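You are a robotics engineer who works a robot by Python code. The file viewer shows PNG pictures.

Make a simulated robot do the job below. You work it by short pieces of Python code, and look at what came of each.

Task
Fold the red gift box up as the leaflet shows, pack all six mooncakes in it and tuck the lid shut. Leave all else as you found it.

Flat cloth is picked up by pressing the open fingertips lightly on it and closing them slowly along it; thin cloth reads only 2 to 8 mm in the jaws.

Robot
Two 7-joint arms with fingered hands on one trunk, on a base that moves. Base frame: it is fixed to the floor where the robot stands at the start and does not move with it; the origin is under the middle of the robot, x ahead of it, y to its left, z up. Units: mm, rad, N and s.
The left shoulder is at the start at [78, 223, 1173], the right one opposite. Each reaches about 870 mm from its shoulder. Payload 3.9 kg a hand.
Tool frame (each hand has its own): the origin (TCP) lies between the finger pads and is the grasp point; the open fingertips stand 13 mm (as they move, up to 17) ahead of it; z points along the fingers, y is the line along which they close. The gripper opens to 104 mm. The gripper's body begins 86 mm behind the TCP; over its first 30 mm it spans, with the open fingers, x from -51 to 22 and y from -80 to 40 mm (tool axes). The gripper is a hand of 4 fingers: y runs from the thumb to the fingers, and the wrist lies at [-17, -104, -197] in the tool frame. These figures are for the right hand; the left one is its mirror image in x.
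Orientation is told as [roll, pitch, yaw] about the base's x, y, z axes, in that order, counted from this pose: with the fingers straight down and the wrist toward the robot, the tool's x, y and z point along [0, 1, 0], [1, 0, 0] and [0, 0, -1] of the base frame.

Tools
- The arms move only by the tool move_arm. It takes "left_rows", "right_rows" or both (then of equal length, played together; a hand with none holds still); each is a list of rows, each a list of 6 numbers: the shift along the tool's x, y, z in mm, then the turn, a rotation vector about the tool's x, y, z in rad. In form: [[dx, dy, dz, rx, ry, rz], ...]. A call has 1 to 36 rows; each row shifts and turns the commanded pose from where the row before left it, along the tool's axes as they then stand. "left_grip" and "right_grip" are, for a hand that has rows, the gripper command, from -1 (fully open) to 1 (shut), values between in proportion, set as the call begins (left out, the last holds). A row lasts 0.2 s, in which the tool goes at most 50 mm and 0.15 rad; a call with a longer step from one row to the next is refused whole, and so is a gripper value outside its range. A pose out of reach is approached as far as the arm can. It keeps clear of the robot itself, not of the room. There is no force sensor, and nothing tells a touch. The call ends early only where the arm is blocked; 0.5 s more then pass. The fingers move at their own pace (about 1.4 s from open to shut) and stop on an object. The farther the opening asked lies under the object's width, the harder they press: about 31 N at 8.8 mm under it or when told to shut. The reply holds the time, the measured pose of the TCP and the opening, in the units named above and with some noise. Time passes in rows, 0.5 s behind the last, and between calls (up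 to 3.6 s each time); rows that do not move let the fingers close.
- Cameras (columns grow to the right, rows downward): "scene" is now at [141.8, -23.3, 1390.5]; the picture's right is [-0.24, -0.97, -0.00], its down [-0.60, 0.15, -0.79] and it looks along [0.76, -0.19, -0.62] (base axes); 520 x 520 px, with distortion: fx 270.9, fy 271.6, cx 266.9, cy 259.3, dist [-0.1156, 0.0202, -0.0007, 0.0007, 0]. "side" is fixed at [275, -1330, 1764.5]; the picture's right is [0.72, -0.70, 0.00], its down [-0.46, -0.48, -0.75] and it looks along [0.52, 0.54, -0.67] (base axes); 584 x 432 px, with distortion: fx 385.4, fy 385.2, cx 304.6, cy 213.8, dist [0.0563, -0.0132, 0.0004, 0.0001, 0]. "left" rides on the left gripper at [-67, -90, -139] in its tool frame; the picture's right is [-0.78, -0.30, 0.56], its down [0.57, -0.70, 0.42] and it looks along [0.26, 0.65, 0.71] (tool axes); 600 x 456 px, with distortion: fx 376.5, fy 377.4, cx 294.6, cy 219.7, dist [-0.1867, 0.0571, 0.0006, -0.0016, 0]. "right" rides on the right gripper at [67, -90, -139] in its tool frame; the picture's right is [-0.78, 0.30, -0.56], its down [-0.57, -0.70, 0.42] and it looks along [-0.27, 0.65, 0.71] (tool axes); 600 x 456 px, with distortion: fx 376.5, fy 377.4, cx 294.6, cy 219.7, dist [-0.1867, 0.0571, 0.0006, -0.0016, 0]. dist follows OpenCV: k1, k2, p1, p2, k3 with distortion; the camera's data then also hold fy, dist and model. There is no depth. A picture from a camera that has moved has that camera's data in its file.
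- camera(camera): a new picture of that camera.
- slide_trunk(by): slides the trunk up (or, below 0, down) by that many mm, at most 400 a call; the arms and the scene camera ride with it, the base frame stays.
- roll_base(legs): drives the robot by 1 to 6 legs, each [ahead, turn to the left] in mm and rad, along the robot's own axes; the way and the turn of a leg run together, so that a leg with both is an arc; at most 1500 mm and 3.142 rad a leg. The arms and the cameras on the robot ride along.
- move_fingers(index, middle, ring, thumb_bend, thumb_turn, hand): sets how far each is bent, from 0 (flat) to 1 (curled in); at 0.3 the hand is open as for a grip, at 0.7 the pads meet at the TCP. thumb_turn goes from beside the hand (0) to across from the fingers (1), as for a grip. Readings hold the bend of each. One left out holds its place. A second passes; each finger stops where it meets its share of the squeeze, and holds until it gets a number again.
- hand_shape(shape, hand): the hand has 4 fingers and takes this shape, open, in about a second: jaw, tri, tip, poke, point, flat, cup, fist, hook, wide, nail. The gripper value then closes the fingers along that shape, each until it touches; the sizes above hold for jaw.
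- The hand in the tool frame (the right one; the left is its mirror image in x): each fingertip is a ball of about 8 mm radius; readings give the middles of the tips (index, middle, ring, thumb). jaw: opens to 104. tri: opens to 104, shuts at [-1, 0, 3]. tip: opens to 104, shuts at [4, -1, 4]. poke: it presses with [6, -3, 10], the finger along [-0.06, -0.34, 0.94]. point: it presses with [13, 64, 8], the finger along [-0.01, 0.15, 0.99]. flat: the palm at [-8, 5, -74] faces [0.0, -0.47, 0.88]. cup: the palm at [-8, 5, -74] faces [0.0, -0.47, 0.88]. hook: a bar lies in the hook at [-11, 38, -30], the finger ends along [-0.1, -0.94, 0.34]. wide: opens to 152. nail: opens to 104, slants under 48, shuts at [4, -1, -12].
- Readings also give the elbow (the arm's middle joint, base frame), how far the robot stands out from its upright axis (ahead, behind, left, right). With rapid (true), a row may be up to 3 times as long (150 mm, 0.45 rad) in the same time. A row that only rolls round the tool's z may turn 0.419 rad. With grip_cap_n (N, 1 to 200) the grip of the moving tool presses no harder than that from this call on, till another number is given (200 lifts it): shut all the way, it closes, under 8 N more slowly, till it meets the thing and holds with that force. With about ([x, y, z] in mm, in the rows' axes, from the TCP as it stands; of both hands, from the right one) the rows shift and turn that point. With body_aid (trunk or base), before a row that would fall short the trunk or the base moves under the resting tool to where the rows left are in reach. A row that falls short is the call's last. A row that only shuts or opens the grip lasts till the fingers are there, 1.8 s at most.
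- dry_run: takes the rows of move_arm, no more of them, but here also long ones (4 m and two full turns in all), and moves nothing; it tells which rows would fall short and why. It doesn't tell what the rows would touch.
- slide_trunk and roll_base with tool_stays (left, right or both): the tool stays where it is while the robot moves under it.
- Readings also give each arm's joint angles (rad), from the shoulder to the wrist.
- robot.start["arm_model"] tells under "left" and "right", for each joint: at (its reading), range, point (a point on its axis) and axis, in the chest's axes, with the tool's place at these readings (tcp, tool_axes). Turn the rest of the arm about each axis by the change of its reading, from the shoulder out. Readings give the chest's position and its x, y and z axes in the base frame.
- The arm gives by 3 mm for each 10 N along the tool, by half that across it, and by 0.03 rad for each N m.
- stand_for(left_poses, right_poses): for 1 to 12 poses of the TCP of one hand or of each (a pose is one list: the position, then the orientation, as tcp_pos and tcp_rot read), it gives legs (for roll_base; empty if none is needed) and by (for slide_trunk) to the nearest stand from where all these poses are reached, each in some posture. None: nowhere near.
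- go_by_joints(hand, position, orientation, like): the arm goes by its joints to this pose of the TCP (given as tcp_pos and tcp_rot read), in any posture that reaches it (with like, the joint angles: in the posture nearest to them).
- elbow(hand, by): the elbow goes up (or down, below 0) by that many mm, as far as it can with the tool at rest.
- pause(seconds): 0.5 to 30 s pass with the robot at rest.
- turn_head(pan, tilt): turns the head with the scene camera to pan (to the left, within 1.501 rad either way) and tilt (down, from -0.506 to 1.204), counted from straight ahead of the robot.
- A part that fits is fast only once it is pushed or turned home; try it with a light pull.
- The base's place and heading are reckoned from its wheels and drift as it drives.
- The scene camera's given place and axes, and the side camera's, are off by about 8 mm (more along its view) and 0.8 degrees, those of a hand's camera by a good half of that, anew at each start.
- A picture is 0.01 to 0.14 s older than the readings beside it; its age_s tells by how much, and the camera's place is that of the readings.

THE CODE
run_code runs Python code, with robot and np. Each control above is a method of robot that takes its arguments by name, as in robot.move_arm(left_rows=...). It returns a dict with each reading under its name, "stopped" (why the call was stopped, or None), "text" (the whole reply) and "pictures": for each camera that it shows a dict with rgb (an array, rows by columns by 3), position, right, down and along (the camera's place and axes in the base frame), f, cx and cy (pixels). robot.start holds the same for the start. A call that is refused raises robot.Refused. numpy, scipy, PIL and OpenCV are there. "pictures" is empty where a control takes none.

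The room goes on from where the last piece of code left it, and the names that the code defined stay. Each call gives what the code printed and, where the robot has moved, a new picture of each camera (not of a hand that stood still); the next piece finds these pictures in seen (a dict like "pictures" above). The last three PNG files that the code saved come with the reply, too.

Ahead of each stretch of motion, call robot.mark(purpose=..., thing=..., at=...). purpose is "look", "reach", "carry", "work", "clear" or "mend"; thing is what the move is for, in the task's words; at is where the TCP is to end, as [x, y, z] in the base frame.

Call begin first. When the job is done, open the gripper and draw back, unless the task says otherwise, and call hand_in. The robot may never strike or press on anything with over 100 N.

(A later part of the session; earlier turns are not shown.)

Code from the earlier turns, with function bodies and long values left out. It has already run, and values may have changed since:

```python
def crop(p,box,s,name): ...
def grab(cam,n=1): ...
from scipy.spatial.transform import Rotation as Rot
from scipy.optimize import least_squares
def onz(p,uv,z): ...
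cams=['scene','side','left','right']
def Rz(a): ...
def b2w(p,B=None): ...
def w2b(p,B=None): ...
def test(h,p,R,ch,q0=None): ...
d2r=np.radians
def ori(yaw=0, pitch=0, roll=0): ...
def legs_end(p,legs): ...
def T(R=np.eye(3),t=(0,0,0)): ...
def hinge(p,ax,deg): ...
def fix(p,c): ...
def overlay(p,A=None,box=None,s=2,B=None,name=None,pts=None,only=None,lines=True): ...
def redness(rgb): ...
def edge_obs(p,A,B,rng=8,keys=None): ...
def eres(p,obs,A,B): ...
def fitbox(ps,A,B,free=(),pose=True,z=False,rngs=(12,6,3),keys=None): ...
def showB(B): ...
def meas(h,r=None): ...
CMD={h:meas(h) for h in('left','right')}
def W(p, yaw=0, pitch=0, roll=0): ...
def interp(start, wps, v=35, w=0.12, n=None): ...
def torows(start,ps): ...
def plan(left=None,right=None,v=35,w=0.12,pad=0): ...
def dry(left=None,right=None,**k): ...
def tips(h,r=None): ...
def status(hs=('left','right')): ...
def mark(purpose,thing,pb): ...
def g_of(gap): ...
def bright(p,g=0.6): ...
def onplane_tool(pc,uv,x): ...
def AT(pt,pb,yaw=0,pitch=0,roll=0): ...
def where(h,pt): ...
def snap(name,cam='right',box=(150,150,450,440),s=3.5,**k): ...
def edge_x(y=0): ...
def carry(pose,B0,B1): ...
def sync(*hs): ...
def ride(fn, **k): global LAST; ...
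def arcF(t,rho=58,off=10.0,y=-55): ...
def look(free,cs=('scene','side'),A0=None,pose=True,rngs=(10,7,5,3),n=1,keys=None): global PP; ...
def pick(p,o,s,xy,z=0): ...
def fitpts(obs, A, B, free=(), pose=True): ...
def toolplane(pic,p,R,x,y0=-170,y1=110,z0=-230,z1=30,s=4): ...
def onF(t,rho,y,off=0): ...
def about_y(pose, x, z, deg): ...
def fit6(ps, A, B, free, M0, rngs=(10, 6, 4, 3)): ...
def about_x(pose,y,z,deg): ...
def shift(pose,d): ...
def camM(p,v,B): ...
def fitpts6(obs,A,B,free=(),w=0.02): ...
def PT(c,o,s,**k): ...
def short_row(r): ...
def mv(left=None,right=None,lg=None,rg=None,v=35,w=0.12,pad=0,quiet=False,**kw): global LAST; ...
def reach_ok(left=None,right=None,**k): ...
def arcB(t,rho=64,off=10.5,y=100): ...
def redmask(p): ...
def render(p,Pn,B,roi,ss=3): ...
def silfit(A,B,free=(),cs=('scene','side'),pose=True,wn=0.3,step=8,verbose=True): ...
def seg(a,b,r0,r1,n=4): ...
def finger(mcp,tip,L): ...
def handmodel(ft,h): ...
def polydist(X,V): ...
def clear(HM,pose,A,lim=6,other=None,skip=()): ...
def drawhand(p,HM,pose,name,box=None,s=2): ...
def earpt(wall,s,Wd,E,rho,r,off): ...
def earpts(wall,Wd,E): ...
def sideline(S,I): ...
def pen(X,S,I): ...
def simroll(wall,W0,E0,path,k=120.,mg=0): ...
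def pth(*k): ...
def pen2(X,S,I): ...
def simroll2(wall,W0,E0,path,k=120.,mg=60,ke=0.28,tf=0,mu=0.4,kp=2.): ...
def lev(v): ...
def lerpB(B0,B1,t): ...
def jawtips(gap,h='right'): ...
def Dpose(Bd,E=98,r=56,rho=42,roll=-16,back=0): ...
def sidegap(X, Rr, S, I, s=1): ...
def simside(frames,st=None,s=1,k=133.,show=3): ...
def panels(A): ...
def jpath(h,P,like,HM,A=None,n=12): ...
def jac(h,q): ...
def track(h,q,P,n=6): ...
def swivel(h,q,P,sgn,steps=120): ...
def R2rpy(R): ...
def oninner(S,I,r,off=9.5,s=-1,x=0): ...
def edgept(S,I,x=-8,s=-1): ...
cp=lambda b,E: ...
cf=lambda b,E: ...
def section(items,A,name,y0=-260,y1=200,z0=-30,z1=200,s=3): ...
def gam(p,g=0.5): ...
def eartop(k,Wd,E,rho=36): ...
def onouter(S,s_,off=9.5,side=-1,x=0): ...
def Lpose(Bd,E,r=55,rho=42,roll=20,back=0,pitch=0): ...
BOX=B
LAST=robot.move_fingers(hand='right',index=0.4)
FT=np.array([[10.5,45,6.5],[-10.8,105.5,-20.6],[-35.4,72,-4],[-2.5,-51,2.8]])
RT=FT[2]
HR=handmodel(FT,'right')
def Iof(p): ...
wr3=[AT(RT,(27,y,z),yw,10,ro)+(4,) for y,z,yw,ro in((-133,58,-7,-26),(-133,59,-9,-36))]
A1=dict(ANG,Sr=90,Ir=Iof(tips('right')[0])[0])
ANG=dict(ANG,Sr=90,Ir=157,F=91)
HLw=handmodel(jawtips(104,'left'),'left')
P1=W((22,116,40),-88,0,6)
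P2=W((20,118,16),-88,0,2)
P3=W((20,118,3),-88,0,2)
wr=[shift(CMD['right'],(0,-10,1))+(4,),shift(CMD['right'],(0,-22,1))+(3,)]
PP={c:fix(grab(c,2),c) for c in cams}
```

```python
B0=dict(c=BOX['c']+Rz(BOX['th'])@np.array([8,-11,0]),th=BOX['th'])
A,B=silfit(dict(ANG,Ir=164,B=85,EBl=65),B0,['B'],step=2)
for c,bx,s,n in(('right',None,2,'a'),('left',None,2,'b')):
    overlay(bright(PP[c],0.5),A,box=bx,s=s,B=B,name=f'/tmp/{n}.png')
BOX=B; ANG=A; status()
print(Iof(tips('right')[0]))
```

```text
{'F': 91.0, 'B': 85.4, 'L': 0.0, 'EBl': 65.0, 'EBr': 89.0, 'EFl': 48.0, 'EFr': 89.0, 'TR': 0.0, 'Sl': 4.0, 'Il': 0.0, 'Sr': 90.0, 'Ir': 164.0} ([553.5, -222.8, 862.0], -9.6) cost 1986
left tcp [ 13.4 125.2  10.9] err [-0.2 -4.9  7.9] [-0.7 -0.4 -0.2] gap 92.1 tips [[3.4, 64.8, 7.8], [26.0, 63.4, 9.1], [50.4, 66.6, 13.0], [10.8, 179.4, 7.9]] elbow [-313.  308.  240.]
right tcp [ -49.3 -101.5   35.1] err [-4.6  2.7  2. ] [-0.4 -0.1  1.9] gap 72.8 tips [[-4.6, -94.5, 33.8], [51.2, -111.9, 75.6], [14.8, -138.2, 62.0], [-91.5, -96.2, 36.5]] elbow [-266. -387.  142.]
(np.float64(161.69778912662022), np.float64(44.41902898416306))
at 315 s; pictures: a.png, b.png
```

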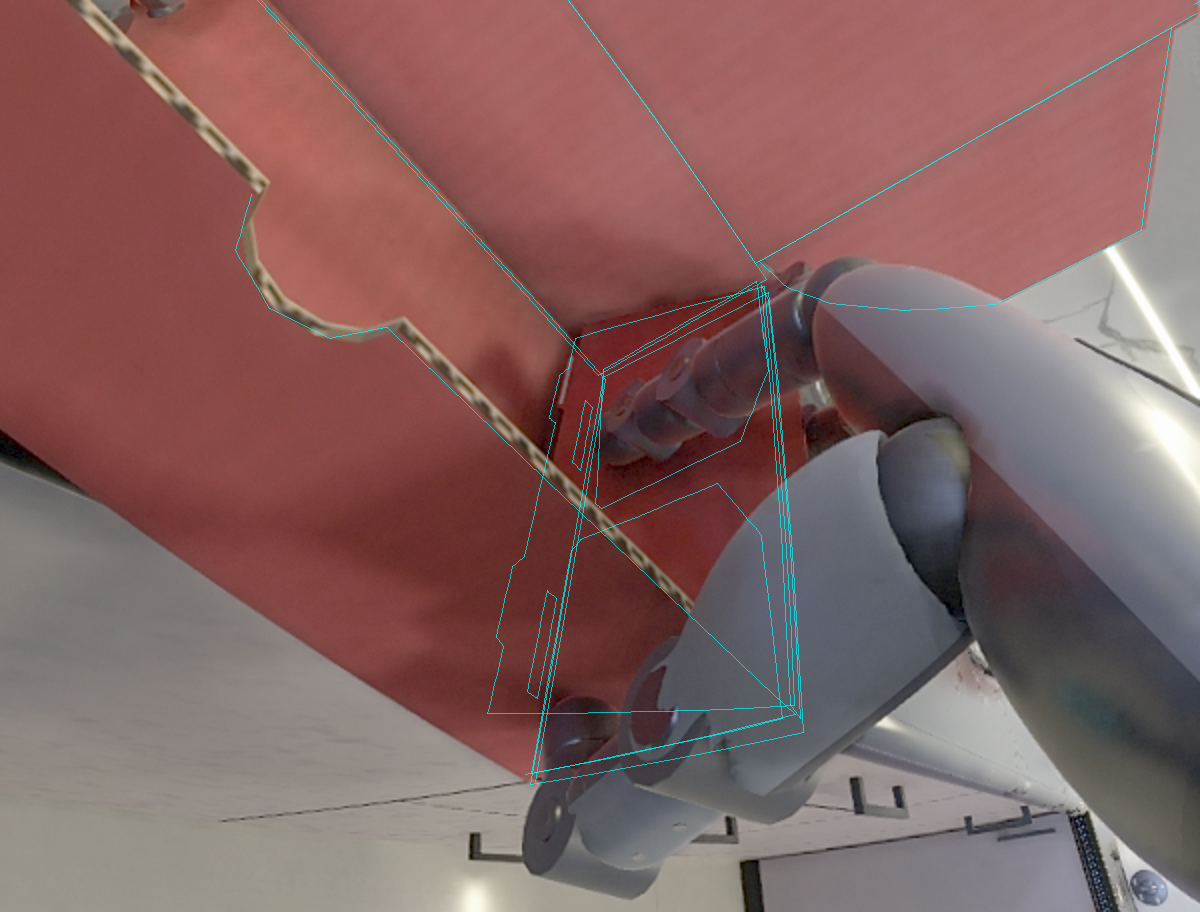

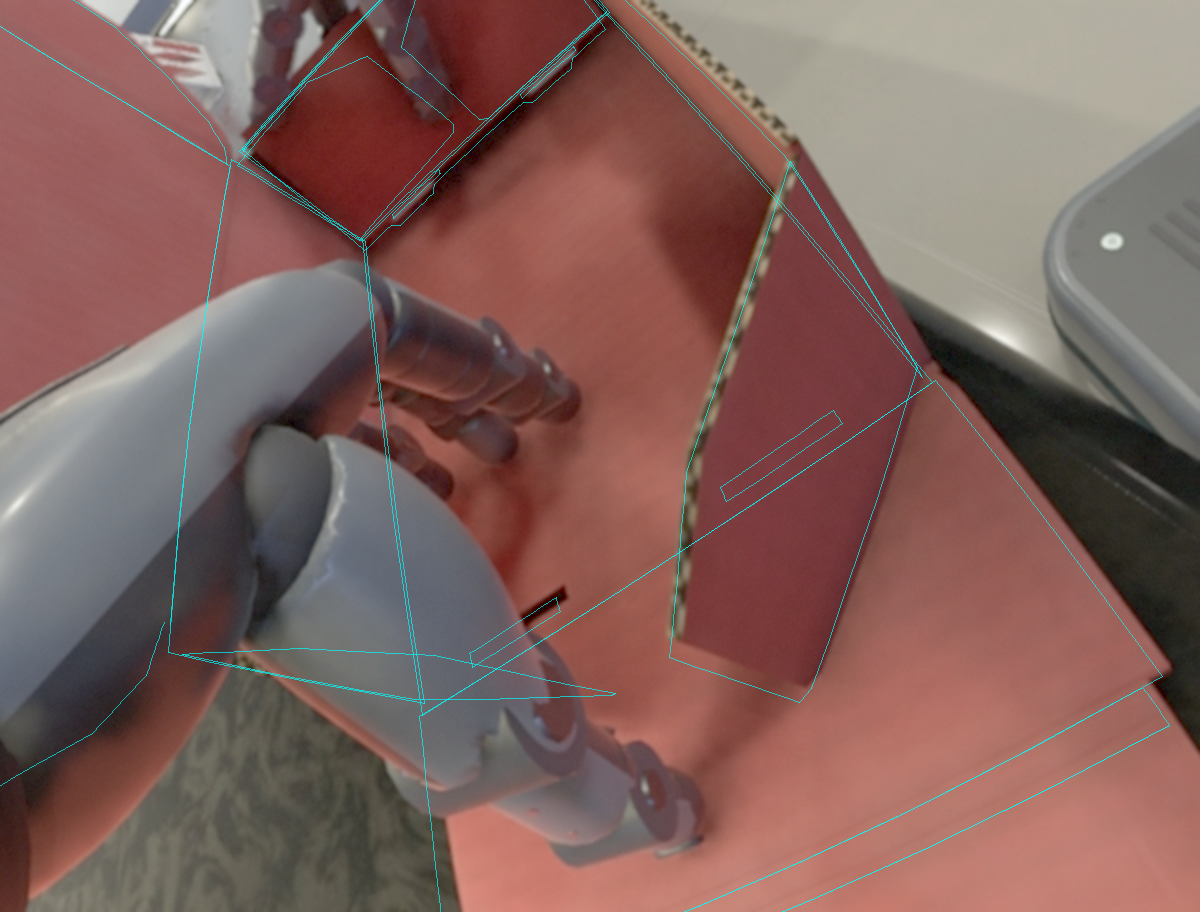

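```python
PP={c:fix(grab(c,2),c) for c in cams}
print(cams, BOX, ANG)
from PIL import Image
Image.fromarray(bright(PP['right'],1.0)['rgb'] if isinstance(bright(PP['right'],1.0),dict) else bright(PP['right'],1.0)).save('r.png')
status()
```

```text
['scene', 'side', 'left', 'right'] {'c': array([ 553.5, -222.8,  862. ]), 'th': np.float64(-0.16749352519597524)} {'F': 91, 'B': np.float64(85.38507577868181), 'L': 0, 'EBl': 65, 'EBr': 89, 'EFl': 48, 'EFr': 89, 'TR': 0, 'Sl': np.float64(4.000803874430077), 'Il': 0, 'Sr': 90, 'Ir': 164}
left tcp [ 13.4 125.2  10.9] err [-0.2 -4.9  7.9] [-0.7 -0.4 -0.2] gap 92.1 tips [[3.4, 64.8, 7.8], [26.0, 63.4, 9.1], [50.4, 66.6, 13.0], [10.8, 179.4, 7.9]] elbow [-313.  308.  240.]
right tcp [ -49.3 -101.5   35.1] err [-4.6  2.7  2. ] [-0.4 -0.1  1.9] gap 72.8 tips [[-4.6, -94.5, 33.8], [51.2, -111.9, 75.6], [14.8, -138.2, 62.0], [-91.5, -96.2, 36.5]] elbow [-266. -387.  142.]
at 318 s; pictures: r.png
```

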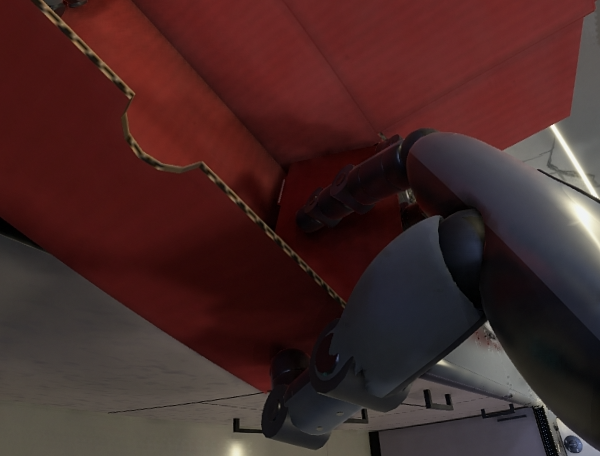

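```python
overlay(PP['scene'],ANG,(60,130,320,340),4,BOX,'s.png',lines=False)
overlay(PP['side'],ANG,(70,110,210,270),5,BOX,'d.png',lines=False)
Image.fromarray(PP['left']['rgb']).save('l.png')
```

```text
at 318 s; pictures: s.png, d.png, l.png
```

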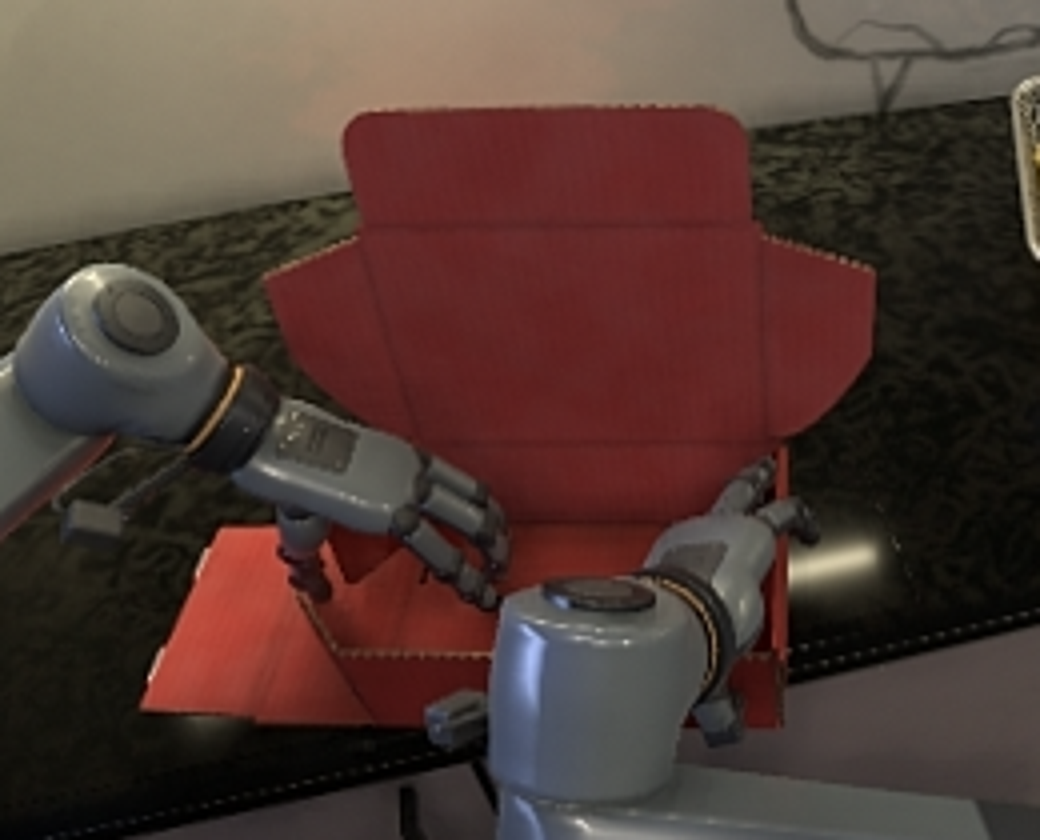

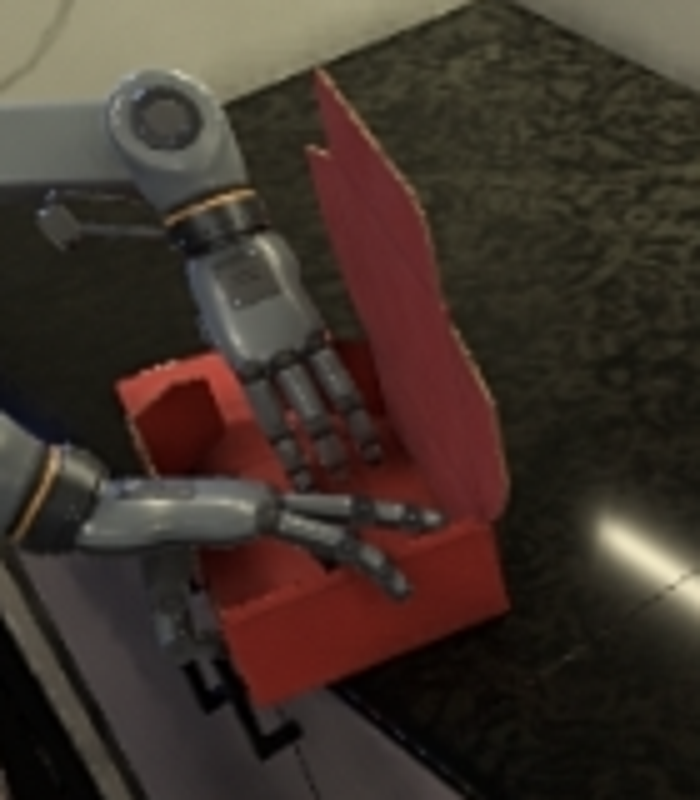

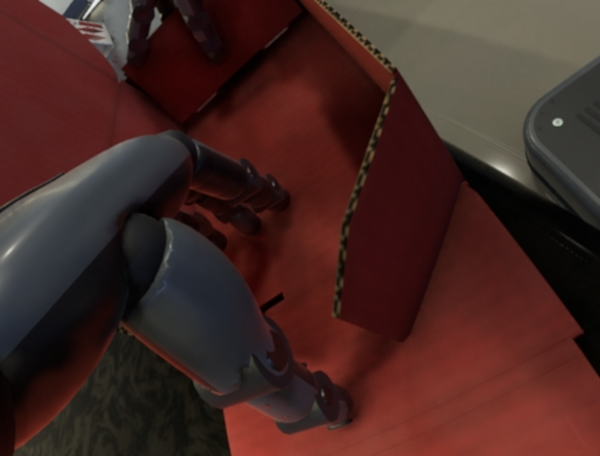

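```python
ft=np.array(LAST['right_fingertips']); print(ft, {k:v for k,v in LAST.items() if 'bend' in k or 'finger' in k})
HM=handmodel(ft,'right'); print(clear(HM,meas('right'),ANG,lim=10))
print('edge',edge_x(-125),edge_x(0),edge_x(125))
def ypr(R):
    Rb=Rz(BOX['th']).T@R
    f=lambda v:Rot.from_matrix(ori(*v).T@Rb).as_rotvec()
    best=None
    for y0 in (0,90,-90):
        s=least_squares(f,[y0,10,0])
        if best is None or (s.cost<1e-10 and (best.cost>1e-10 or abs(s.x[1])+abs(s.x[2])<abs(best.x[1])+abs(best.x[2]))): best=s
    return best.x.round(1)
print(ypr(meas('right')[1]),ypr(CMD['right'][1]), w2b(CMD['right'][0]+CMD['right'][1]@ft[0]))
```

```text
[[ 11.5  43.3   6.1]
 [-11.1 106.5 -19.7]
 [-36.1  69.7  -4.8]
 [  0.4 -41.5  -9.4]] {'left_finger_gap': 92.1, 'left_bend': [0.3, 0.29, 0.3, 0.4, 0.98], 'left_fingertips': [[-12.0, 60.0, 3.2], [10.5, 62.1, 2.9], [35.2, 59.7, 0.1], [-1.0, -54.3, 2.4]], 'right_finger_gap': 72.8, 'right_bend': [0.38, 0.0, 0.24, 0.4, 0.99], 'right_fingertips': [[11.5, 43.3, 6.1], [-11.1, 106.5, -19.7], [-36.1, 69.7, -4.8], [0.4, -41.5, -9.4]]}
middletip/Rr -3, middletip/Ir -3, ring/Rr 0, ringtip/Rr 0, ring/Sr 0, ringtip/Sr 0, middletip/EBr 1, middletip/Sr 2, indextip/Ir 3, thumbtip/F 5, ring/Ir 5, ringtip/Ir 5, ringtip/EBr 6, middle/Rr 8, middle/Ir 8, ring/EBr 8
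edge -34.34259333991032 -69.70618638843665 -105.06977943696296
[ -3.1  10.2 -16.4] [ -5.  10. -16.] [  0.2 -98.7  31.7]
at 318 s; pictures: none, as the robot has not moved
```

```python
def ftip(name,b):
    bs=[0,0.12,0.22,0.3,0.4,0.5,0.7]
    T={'index':([14,13,12.5,12,11,10,7],[99,85,70,59,45,32,8],[-24,-11,-2,3,6,7,4]),
       'middle':([-11]*7,[105,89,72,60,46,33,8],[-20,-8,0,4,7,8,4]),
       'ring':([-38,-37,-36,-35,-34,-33,-30],[99,86,71,60,46,33,8],[-26,-14,-5,0,3,4,0])}[name]
    return [np.interp(b,bs,t) for t in T]
A2=dict(ANG,Ir=180,Sr=90)
def contact(HM,pose,A,names,panel):
    X=w2b(pose[0]+HM[1]@pose[1].T); m=np.array([n in names for n in HM[0]]); 
    # densify
    Xs=X[m]; Rs=HM[2][m]; t=np.linspace(0,len(Xs)-1,60); Xd=np.array([np.interp(t,range(len(Xs)),Xs[:,k]) for k in range(3)]).T; Rd=np.interp(t,range(len(Xs)),Rs)
    d=polydist(Xd,panels(A)[panel])-Rd; i=d.argmin(); return d[i].round(1),Xd[i].round(0),Xs[-1].round(0)
for rb in (0.24,0.36):
  for yaw in (0,10,16):
    for pitch in (0,8):
      for zi in (25,):
        ft=[ftip('index',0.4),ftip('middle',0),ftip('ring',rb),[0,-60,1]]; HM=handmodel(ft,'right')
        for roll in np.arange(-14,-45,-1):
            P=AT(ft[0],(5,-108,zi),yaw,pitch,roll); c=contact(HM,P,A2,('ring','ringtip'),'Sr')
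            if c[0]<0.5: break
        print(rb,yaw,pitch,zi,'roll',roll,c,'|',clear(HM,P,A2,lim=5,skip=('EBr','EFr','Sr')))
```

```text
0.24 0 0 25 roll -27 (np.float64(0.1), array([  25., -133.,   78.]), array([  28., -145.,   55.])) | thenar/F -8, middletip/Ir -7, thumb/F -7, middle/Rr -2, middletip/Rr -2, middle/Ir -1, ring/Rr 0, indextip/Ir 1, ringtip/Rr 3, ring/Ir 4, thumbtip/F 5
0.24 0 8 25 roll -29 (np.float64(0.3), array([  18., -132.,   79.]), array([  24., -144.,   59.])) | thenar/F -7, middletip/Ir -6, middletip/Rr -4, thumb/F -3, indextip/Ir 1, ring/Rr 2, ringtip/Rr 2, middle/Rr 2, middle/Ir 2, ring/Ir 5
0.24 10 0 25 roll -21 (np.float64(0.2), array([  29., -134.,   77.]), array([  35., -144.,   51.])) | thenar/F -6, thumb/F -5, thumb/Rr -4, thumb/Ir -4, thenar/Rr -3, thenar/Ir -3, ring/Rr -0, middletip/Ir 0, indextip/Ir 1, middle/Rr 2, middletip/Rr 2, middle/Ir 3, thumbtip/F 4, ringtip/Rr 4, ring/Ir 5
0.24 10 8 25 roll -25 (np.float64(0.0), array([  23., -133.,   78.]), array([  30., -142.,   57.])) | thenar/F -4, thumb/F -2, indextip/Ir 1, ring/Rr 1, ringtip/Rr 1, middletip/Ir 2, middletip/Rr 2, thenar/Ir 2, thenar/Rr 3, thumb/Ir 3, thumb/Rr 4, ring/Ir 5
0.24 16 0 25 roll -17 (np.float64(0.3), array([  33., -134.,   74.]), array([  39., -142.,   48.])) | thenar/F -6, thenar/Rr -6, thumb/Rr -5, thenar/Ir -5, thumb/F -5, thumb/Ir -4, ring/Rr -0, indextip/Ir 1, middletip/Ir 4, middle/Rr 5, middletip/Rr 5, ringtip/Rr 5
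0.24 16 8 25 roll -21 (np.float64(0.3), array([  27., -134.,   76.]), array([  35., -141.,   54.])) | thenar/F -4, thumb/F -3, thenar/Ir -3, thenar/Rr -2, thumb/Ir -2, thumb/Rr -1, ring/Rr 1, indextip/Ir 1, ringtip/Rr 2
0.36 0 0 25 roll -25 (np.float64(0.2), array([  14., -134.,   77.]), array([  12., -147.,   48.])) | middletip/Ir -8, thenar/F -7, thumb/F -6, middle/Rr -3, middletip/Rr -3, middle/Ir -3, ring/Rr 0, indextip/Ir 1, thumbtip/F 5
0.36 0 8 25 roll -26 (np.float64(-0.0), array([   7., -133.,   78.]), array([   8., -147.,   49.])) | middletip/Ir -8, thenar/F -6, middletip/Rr -5, thumb/F -3, ring/Rr -0, middle/Rr 0, middle/Ir 0, indextip/Ir 1
0.36 10 0 25 roll -22 (np.float64(0.3), array([  18., -134.,   77.]), array([  19., -147.,   46.])) | thenar/F -6, thumb/F -5, thumb/Rr -3, thumb/Ir -3, thenar/Rr -2, thenar/Ir -2, ring/Rr 1, middletip/Ir 1, indextip/Ir 1, middle/Rr 3, middletip/Rr 3, thumbtip/F 4, middle/Ir 4
0.36 10 8 25 roll -25 (np.float64(-0.1), array([  11., -133.,   78.]), array([  15., -146.,   49.])) | thenar/F -4, thumb/F -2, ring/Rr -0, indextip/Ir 1, middletip/Ir 2, middletip/Rr 2, thenar/Ir 2, thenar/Rr 3, thumb/Ir 3, thumb/Rr 4
0.36 16 0 25 roll -20 (np.float64(0.0), array([  22., -134.,   76.]), array([  23., -146.,   44.])) | thenar/Ir -6, thenar/F -6, thenar/Rr -6, thumb/Rr -5, thumb/Ir -5, thumb/F -5, ring/Rr 0, indextip/Ir 1
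0.36 16 8 25 roll -23 (np.float64(0.4), array([  14., -134.,   77.]), array([  19., -146.,   47.])) | thenar/F -4, thenar/Ir -3, thumb/F -3, thumb/Ir -2, thenar/Rr -2, thumb/Rr -1, ring/Rr 0, indextip/Ir 1
at 318 s; pictures: none, as the robot has not moved
```

```python
for tb,tt in ((0.3,[0,-60,1]),(0.15,[0,-78,-5])):
  for xi in (-10,-18):
    for yaw,pitch in ((8,8),(12,8),(12,14),(16,14)):
        zi=27; rb=0.36
        ft=[ftip('index',0.4),ftip('middle',0),ftip('ring',rb),tt]; HM=handmodel(ft,'right')
        for roll in np.arange(-14,-45,-1):
            P=AT(ft[0],(xi,-108,zi),yaw,pitch,roll); c=contact(HM,P,A2,('ring','ringtip'),'Sr')
            if c[0]<0.5: break
        print(tb,xi,yaw,pitch,'roll',roll,c[1],'|',clear(HM,P,A2,lim=6,skip=('EBr','EFr','Sr')))
```

```text
0.3 -10 8 8 roll -27 [  -4. -133.   77.] | ring/Rr -0, middletip/Rr 0, middletip/Ir 1, indextip/Ir 1, ring/Ir 5, ringtip/Rr 5
0.3 -10 12 8 roll -26 [  -2. -133.   77.] | ring/Rr -0, indextip/Ir 1, middletip/Rr 4, middletip/Ir 4, ring/Ir 5, ringtip/Rr 5
0.3 -10 12 14 roll -28 [  -8. -133.   77.] | ring/Rr -0, indextip/Ir 1, middletip/Rr 4, ringtip/Rr 4, middletip/Ir 4, ring/Ir 5
0.3 -10 16 14 roll -27 [  -6. -133.   77.] | ring/Rr 0, indextip/Ir 1, ringtip/Rr 4, ring/Ir 5
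0.3 -18 8 8 roll -27 [ -12. -133.   77.] | ring/Rr -0, middletip/Rr 0, middletip/Ir 1, indextip/Ir 1, ring/Ir 5, ringtip/Rr 5
0.3 -18 12 8 roll -26 [ -10. -133.   77.] | ring/Rr -0, indextip/Ir 1, middletip/Rr 4, middletip/Ir 4, ring/Ir 5, ringtip/Rr 5
0.3 -18 12 14 roll -28 [ -16. -133.   77.] | ring/Rr -0, indextip/Ir 1, middletip/Rr 4, ringtip/Rr 4, middletip/Ir 4, ring/Ir 5
0.3 -18 16 14 roll -27 [ -14. -133.   77.] | ring/Rr 0, indextip/Ir 1, ringtip/Rr 4, ring/Ir 5
0.15 -10 8 8 roll -27 [  -4. -133.   77.] | ring/Rr -0, middletip/Rr 0, middletip/Ir 1, indextip/Ir 1, ring/Ir 5, ringtip/Rr 5
0.15 -10 12 8 roll -26 [  -2. -133.   77.] | ring/Rr -0, indextip/Ir 1, middletip/Rr 4, middletip/Ir 4, ring/Ir 5, ringtip/Rr 5
0.15 -10 12 14 roll -28 [  -8. -133.   77.] | ring/Rr -0, indextip/Ir 1, middletip/Rr 4, ringtip/Rr 4, middletip/Ir 4, ring/Ir 5
0.15 -10 16 14 roll -27 [  -6. -133.   77.] | ring/Rr 0, indextip/Ir 1, ringtip/Rr 4, ring/Ir 5
0.15 -18 8 8 roll -27 [ -12. -133.   77.] | ring/Rr -0, middletip/Rr 0, middletip/Ir 1, indextip/Ir 1, ring/Ir 5, ringtip/Rr 5
0.15 -18 12 8 roll -26 [ -10. -133.   77.] | ring/Rr -0, indextip/Ir 1, middletip/Rr 4, middletip/Ir 4, ring/Ir 5, ringtip/Rr 5
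0.15 -18 12 14 roll -28 [ -16. -133.   77.] | ring/Rr -0, indextip/Ir 1, middletip/Rr 4, ringtip/Rr 4, middletip/Ir 4, ring/Ir 5
0.15 -18 16 14 roll -27 [ -14. -133.   77.] | ring/Rr 0, indextip/Ir 1, ringtip/Rr 4, ring/Ir 5
at 318 s; pictures: none, as the robot has not moved
```

```python
IT=ftip('index',0.39)
ft=[IT,ftip('middle',0),ftip('ring',0.36),[0,-60,1]]; HM=handmodel(ft,'right')
wps=[AT(IT,(-8,-100,32),2,10,-19),AT(IT,(-11,-104,29.5),8,10,-23),AT(IT,(-12,-109,27),13,10,-28)]
for P,I in zip(wps,(168,174,180)):
    A3=dict(ANG,Ir=I); print(contact(HM,P,A3,('ring','ringtip'),'Sr'),clear(HM,P,A3,lim=6,skip=('EBr','EFr','Sr')))
print(reach_ok(right=wps))
mark('work','red gift box: right inner wall',(-50,-110,35))
LAST=robot.move_fingers(hand='right',thumb_bend=0.3,ring=0.36); print(LAST['text'][:300]); status(['right'])
mv(right=wps,v=5,w=0.03,pad=1); print(LAST['text'][:400])
PP={c:fix(grab(c,2),c) for c in cams}
crop(bright(PP['left'],0.6),(60,0,400,200),3,'l.png'); crop(bright(PP['right'],0.6),(200,80,500,330),3,'r.png'); overlay(PP['scene'],ANG,(120,210,300,340),5,BOX,'s.png',lines=False)
```

```text
(np.float64(-0.4), array([  -6., -133.,   76.]), array([  -5., -142.,   51.])) middletip/Rr -3, middletip/Ir -2, ring/Rr -0, indextip/Ir -0, ringtip/Rr 3, ring/Ir 4
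(np.float64(-0.0), array([  -7., -133.,   77.]), array([  -4., -144.,   51.])) ring/Rr -0, indextip/Ir 0, middletip/Rr 1, middletip/Ir 2, ringtip/Rr 4, ring/Ir 5
(np.float64(0.4), array([  -7., -134.,   77.]), array([  -3., -146.,   52.])) indextip/Ir -0, ring/Rr 0, middletip/Rr 4, middletip/Ir 4, ring/Ir 5, ringtip/Rr 5
True
clock: 321.0
left_tcp_pos: [587.3, -100.9, 874.7]
left_tcp_rot: [0.044, -0.019, -1.704]
left_finger_gap: 93.6
left_shape: jaw
left_bend: [0.3, 0.3, 0.3, 0.39, 0.98]
left_fingertips: [[-12.0, 60.0, 3.2], [11.0, 60.8, 4.2], [35.2, 59.7, 0.1], [-1.2, -54.8, 2.6]]
left_joint angles: [0.538, 1.03, -0.621
right tcp [ -47.3 -102.1   38.1] err [-2.6  2.1  5. ] [-0.3 -0.4  1.5] gap 77.8 tips [[1.3, -95.6, 38.1], [51.9, -112.8, 78.6], [-0.8, -137.9, 56.6], [-91.2, -99.9, 28.2]] elbow [-261. -386.  142.]
right tcp [ -59.  -125.    31.8] err [-2.3  1.6  2.8] [ 0.2 -0.4  0.5] gap 96.2 tips [[-9.7, -104.8, 30.4], [38.7, -103.0, 72.7], [-4.8, -142.9, 56.7], [-114.0, -141.1, 21.1]] elbow [-255. -424.  158.]
clock: 324.2
left_tcp_pos: [587.5, -100.8, 874.6]
left_tcp_rot: [0.044, -0.019, -1.706]
left_finger_gap: 92.1
left_shape: jaw
left_bend: [0.3, 0.3, 0.3, 0.4, 0.98]
left_fingertips: [[-12.0, 60.0, 3.2], [11.0, 60.8, 4.2], [35.2, 59.7, 0.1], [-1.5, -55.0, 0.8]]
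left_joint angles: [0.538, 1.028, -0.621, 1.246, -1.288, 1.278, 1.585]
left_elbow: [296.1, 131.3, 1104.7]
right_tcp_pos: [474.5, -336.2, 893
at 325 s; pictures: scene, right, side, l.png, r.png, s.png
```

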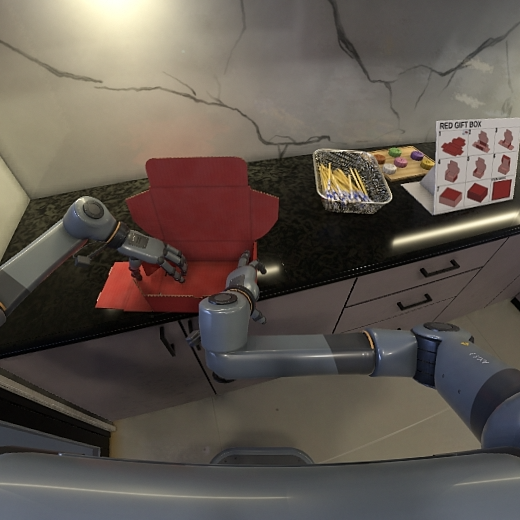

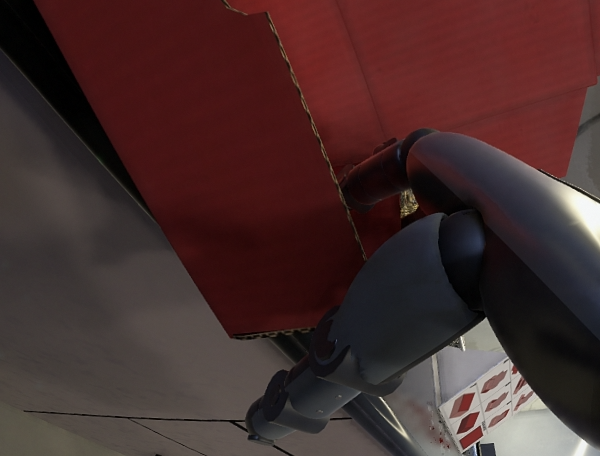

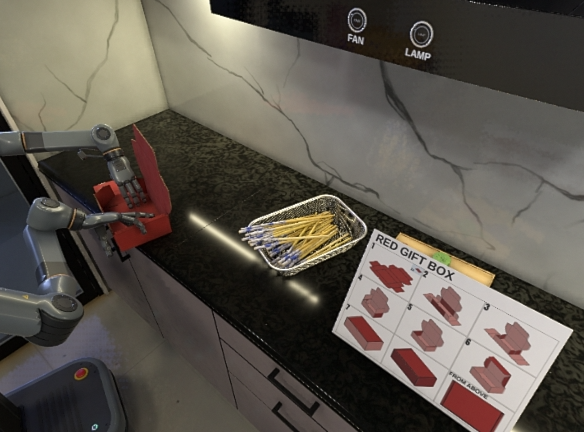

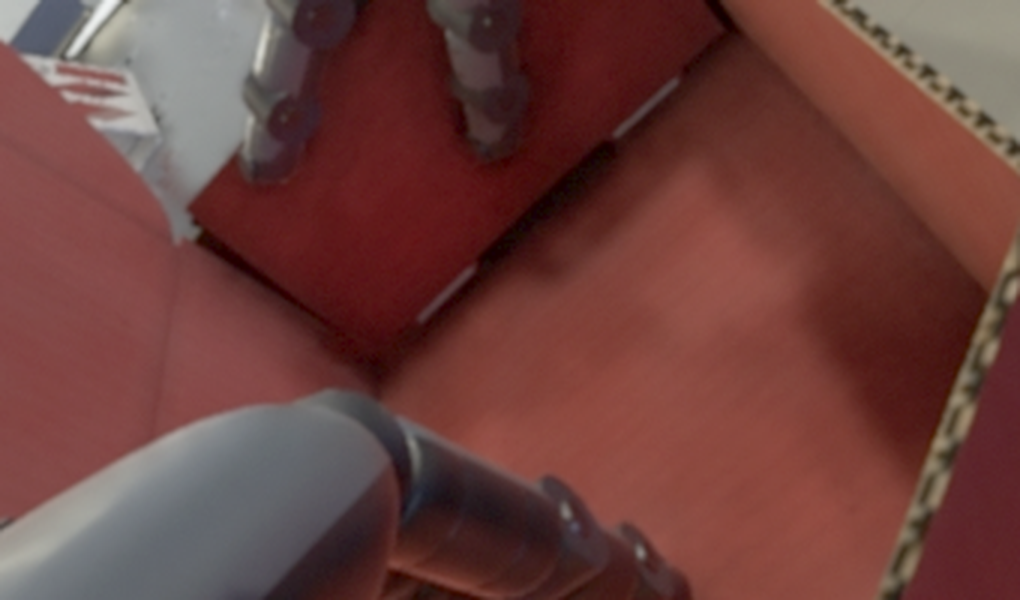

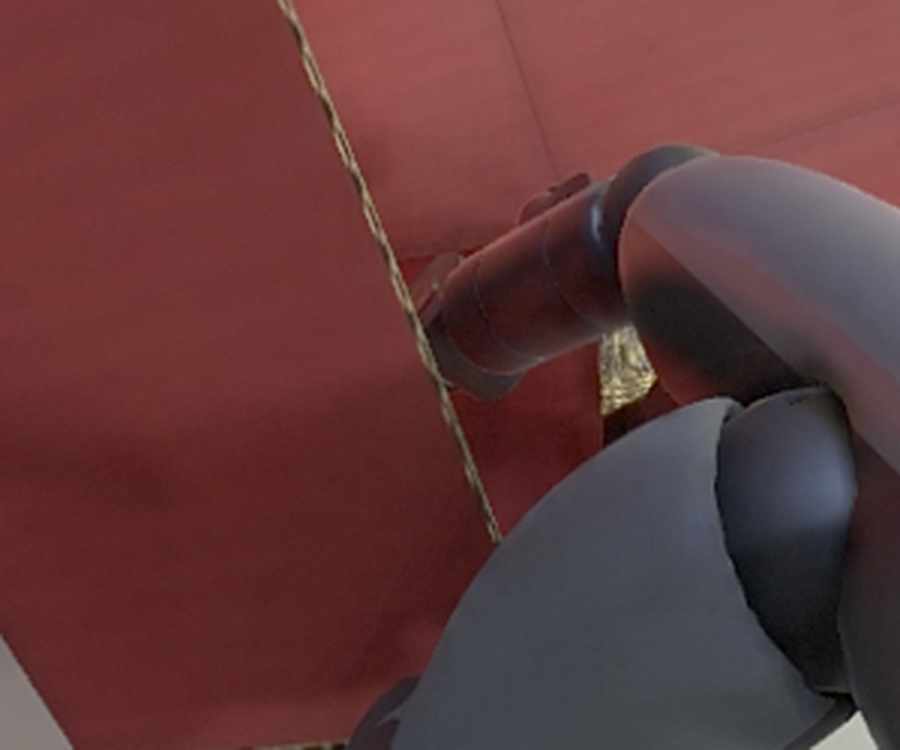

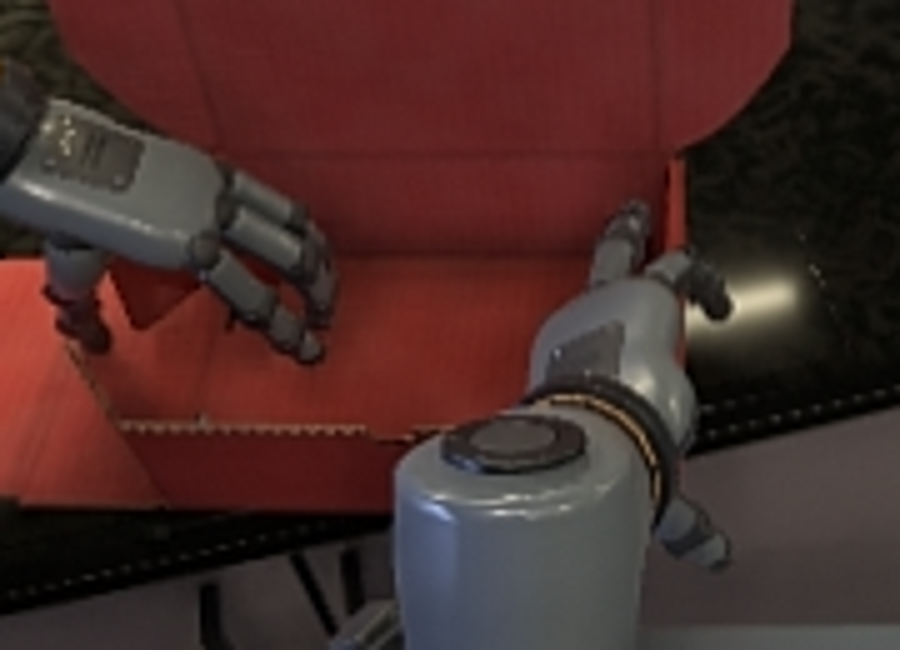

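```python
print(LAST['text'][400:])
p=PP['left']
for uv in [(60+420/3,320/3),(60+475/3,268/3),(60+615/3,136/3),(60+678/3,81/3)]:
    print(w2b(onz(p,uv,862+2.0)).round(1), w2b(onz(p,uv,862+4.0)).round(1))
for uv in [(60+378/3,385/3),(60+735/3,35/3)]: print('corner',w2b(onz(p,uv,862+1.5)).round(1))
overlay(bright(p,0.55),dict(ANG,Ir=172),(100,0,340,150),5,BOX,'l.png',only=('Ir','B','F','floor','slot0','slot1','slot2','slot3'))
print(panels(ANG).keys())
crop(bright(p,0.45),(160,0,330,140),6,'l2.png')
```

```text
.8]
right_tcp_rot: [-0.485, -0.181, 0.068]
right_finger_gap: 96.2
right_shape: fingers
right_bend: [0.34, 0.0, 0.36, 0.35, 0.99]
right_fingertips: [[12.3, 51.5, 5.8], [-11.6, 105.9, -19.0], [-33.9, 52.2, 0.1], [-2.4, -58.2, 1.5]]
right_joint angles: [0.712, 0.396, -1.374, 1.925, -0.176, -1.799, 1.112]
right_elbow: [231.0, -598.2, 1019.6]
right joints allow a turn about the tool's z of: [0.698, -4.538]
trunk travel left (down, up): [-674.0, 266.0]
robot x, y, heading: [3.6, -269.4, -0.165]
stands out: [592.0, 244.0, 522.0, 336.0]
chest position: [3.7, -268.2, 1220.5]
chest axes: [[0.9854, -0.1703, 0.0012], [0.1703, 0.9854, -0.0003], [-0.0011, 0.0005, 1.0]]
head pan, tilt: [-0.002, 0.852]
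[[  54.5 -113.1    2. ]] [[  52.8 -108.5    4. ]]
[[  29.5 -112.9    2. ]] [[  28.2 -108.3    4. ]]
[[ -29.7 -114.6    2. ]] [[ -30.2 -110.     4. ]]
[[ -54.4 -114.     2. ]] [[ -54.6 -109.4    4. ]]
corner [[  75.9 -100.8    1.5]]
corner [[ -75.6 -113.1    1.5]]
dict_keys(['floor', 'F', 'B', 'L', 'T', 'EFl', 'EBl', 'Sl', 'Rl', 'Il', 'Dl', 'EFr', 'EBr', 'Sr', 'Rr', 'Ir', 'Dr', 'slot11', 'slot1-1', 'slot-11', 'slot-1-1'])
at 325 s; pictures: l.png, l2.png
```

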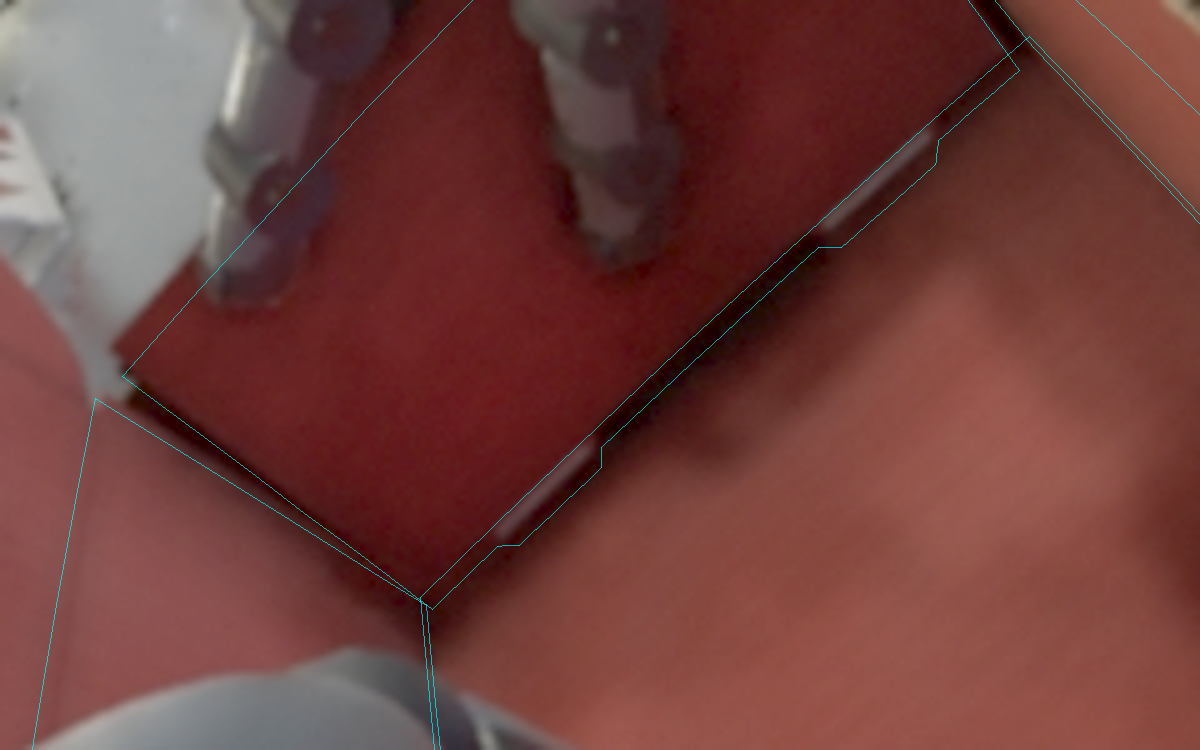

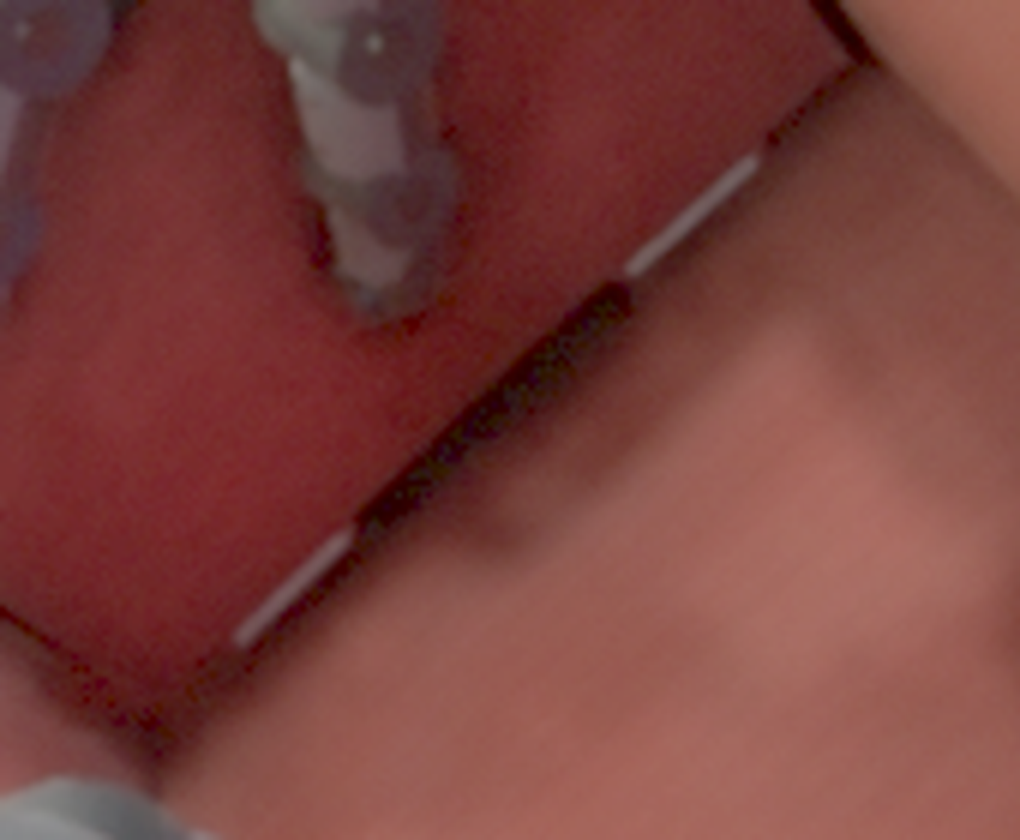

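```python
def rotb(P,pt,axis,deg):
    Rr=Rot.from_rotvec(Rz(BOX['th'])@np.array(axis,float)*d2r(deg)).as_matrix(); c=b2w(pt)
    return c+Rr@(P[0]-c),Rr@P[1]
P=rotb(CMD['right'],(0,-133,77),(1,0,0),-7)
print(w2b(P[0]+P[1]@IT),ypr(P[1]),reach_ok(right=[P]))
mv(right=[P],v=5,w=0.03,pad=1); print([l for l in LAST['text'].split('\n') if not l.startswith(('left','right','chest','robot','stands','trunk','head'))])
PP={c:fix(grab(c,2),c) for c in cams}
crop(bright(PP['left'],0.45),(110,0,330,150),5,'l2.png')
```

```text
[ -12.  -115.3   24.4] [ 14.1   8.4 -34.9] True
right tcp [ -60.3 -128.3   32.3] err [-3.6  4.2  3.7] [ 0.  -0.3  0.7] gap 96.2 tips [[-9.8, -107.7, 29.3], [37.4, -101.2, 70.2], [-6.1, -142.8, 59.2], [-115.2, -145.7, 23.7]] elbow [-253. -409.  162.]
['clock: 328.6']
at 330 s; pictures: scene, right, side, l2.png
```

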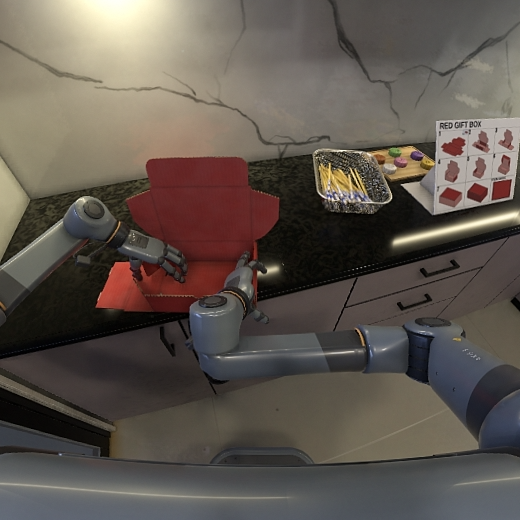

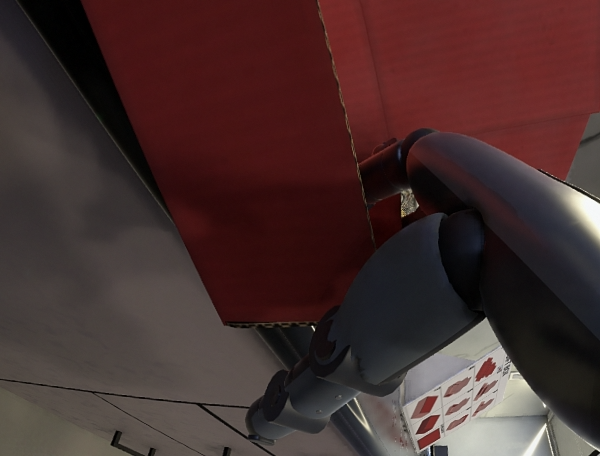

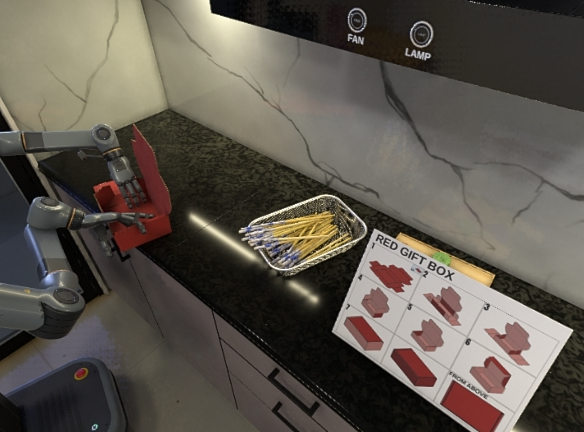

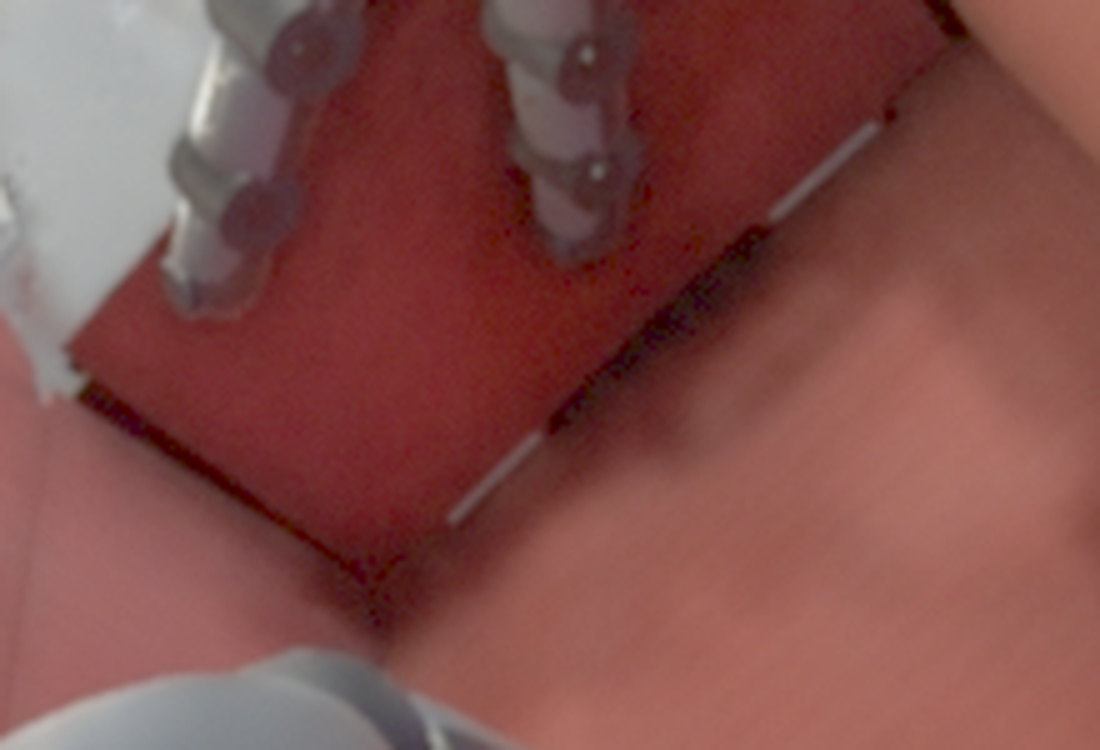

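```python
L0=PP['left']; 
P=rotb(CMD['right'],(0,-124,58),(1,0,0),-5)
print(w2b(P[0]+P[1]@IT),ypr(P[1]),reach_ok(right=[P]))
def extra(): print([l for l in LAST['text'].split('\n') if not l.startswith(('left','right','chest','robot','stands','trunk','head'))])
mv(right=[P],v=5,w=0.03,pad=1); extra()
PP={c:fix(grab(c,4),c) for c in cams}
a=crop(bright(L0,0.45),(110,0,330,150),4,'l1.png'); b=crop(bright(PP['left'],0.45),(110,0,330,150),4,'l2.png')
im=Image.new('RGB',(880,1200)); im.paste(a,(0,0)); im.paste(b,(0,600)); im.save('l2.png')
import os; os.remove('l1.png')
```

```text
[ -12.  -118.2   23.8] [ 14.8   7.1 -39.8] True
right tcp [ -60.1 -130.6   32.2] err [-3.4  4.5  2.7] [ 0.5 -0.4  0.7] gap 96.6 tips [[-9.6, -110.3, 27.6], [37.5, -100.4, 67.9], [-5.9, -143.9, 59.6], [-115.0, -148.7, 25.0]] elbow [-246. -404.  164.]
['clock: 332.5']
at 334 s; pictures: scene, right, side, l2.png
```

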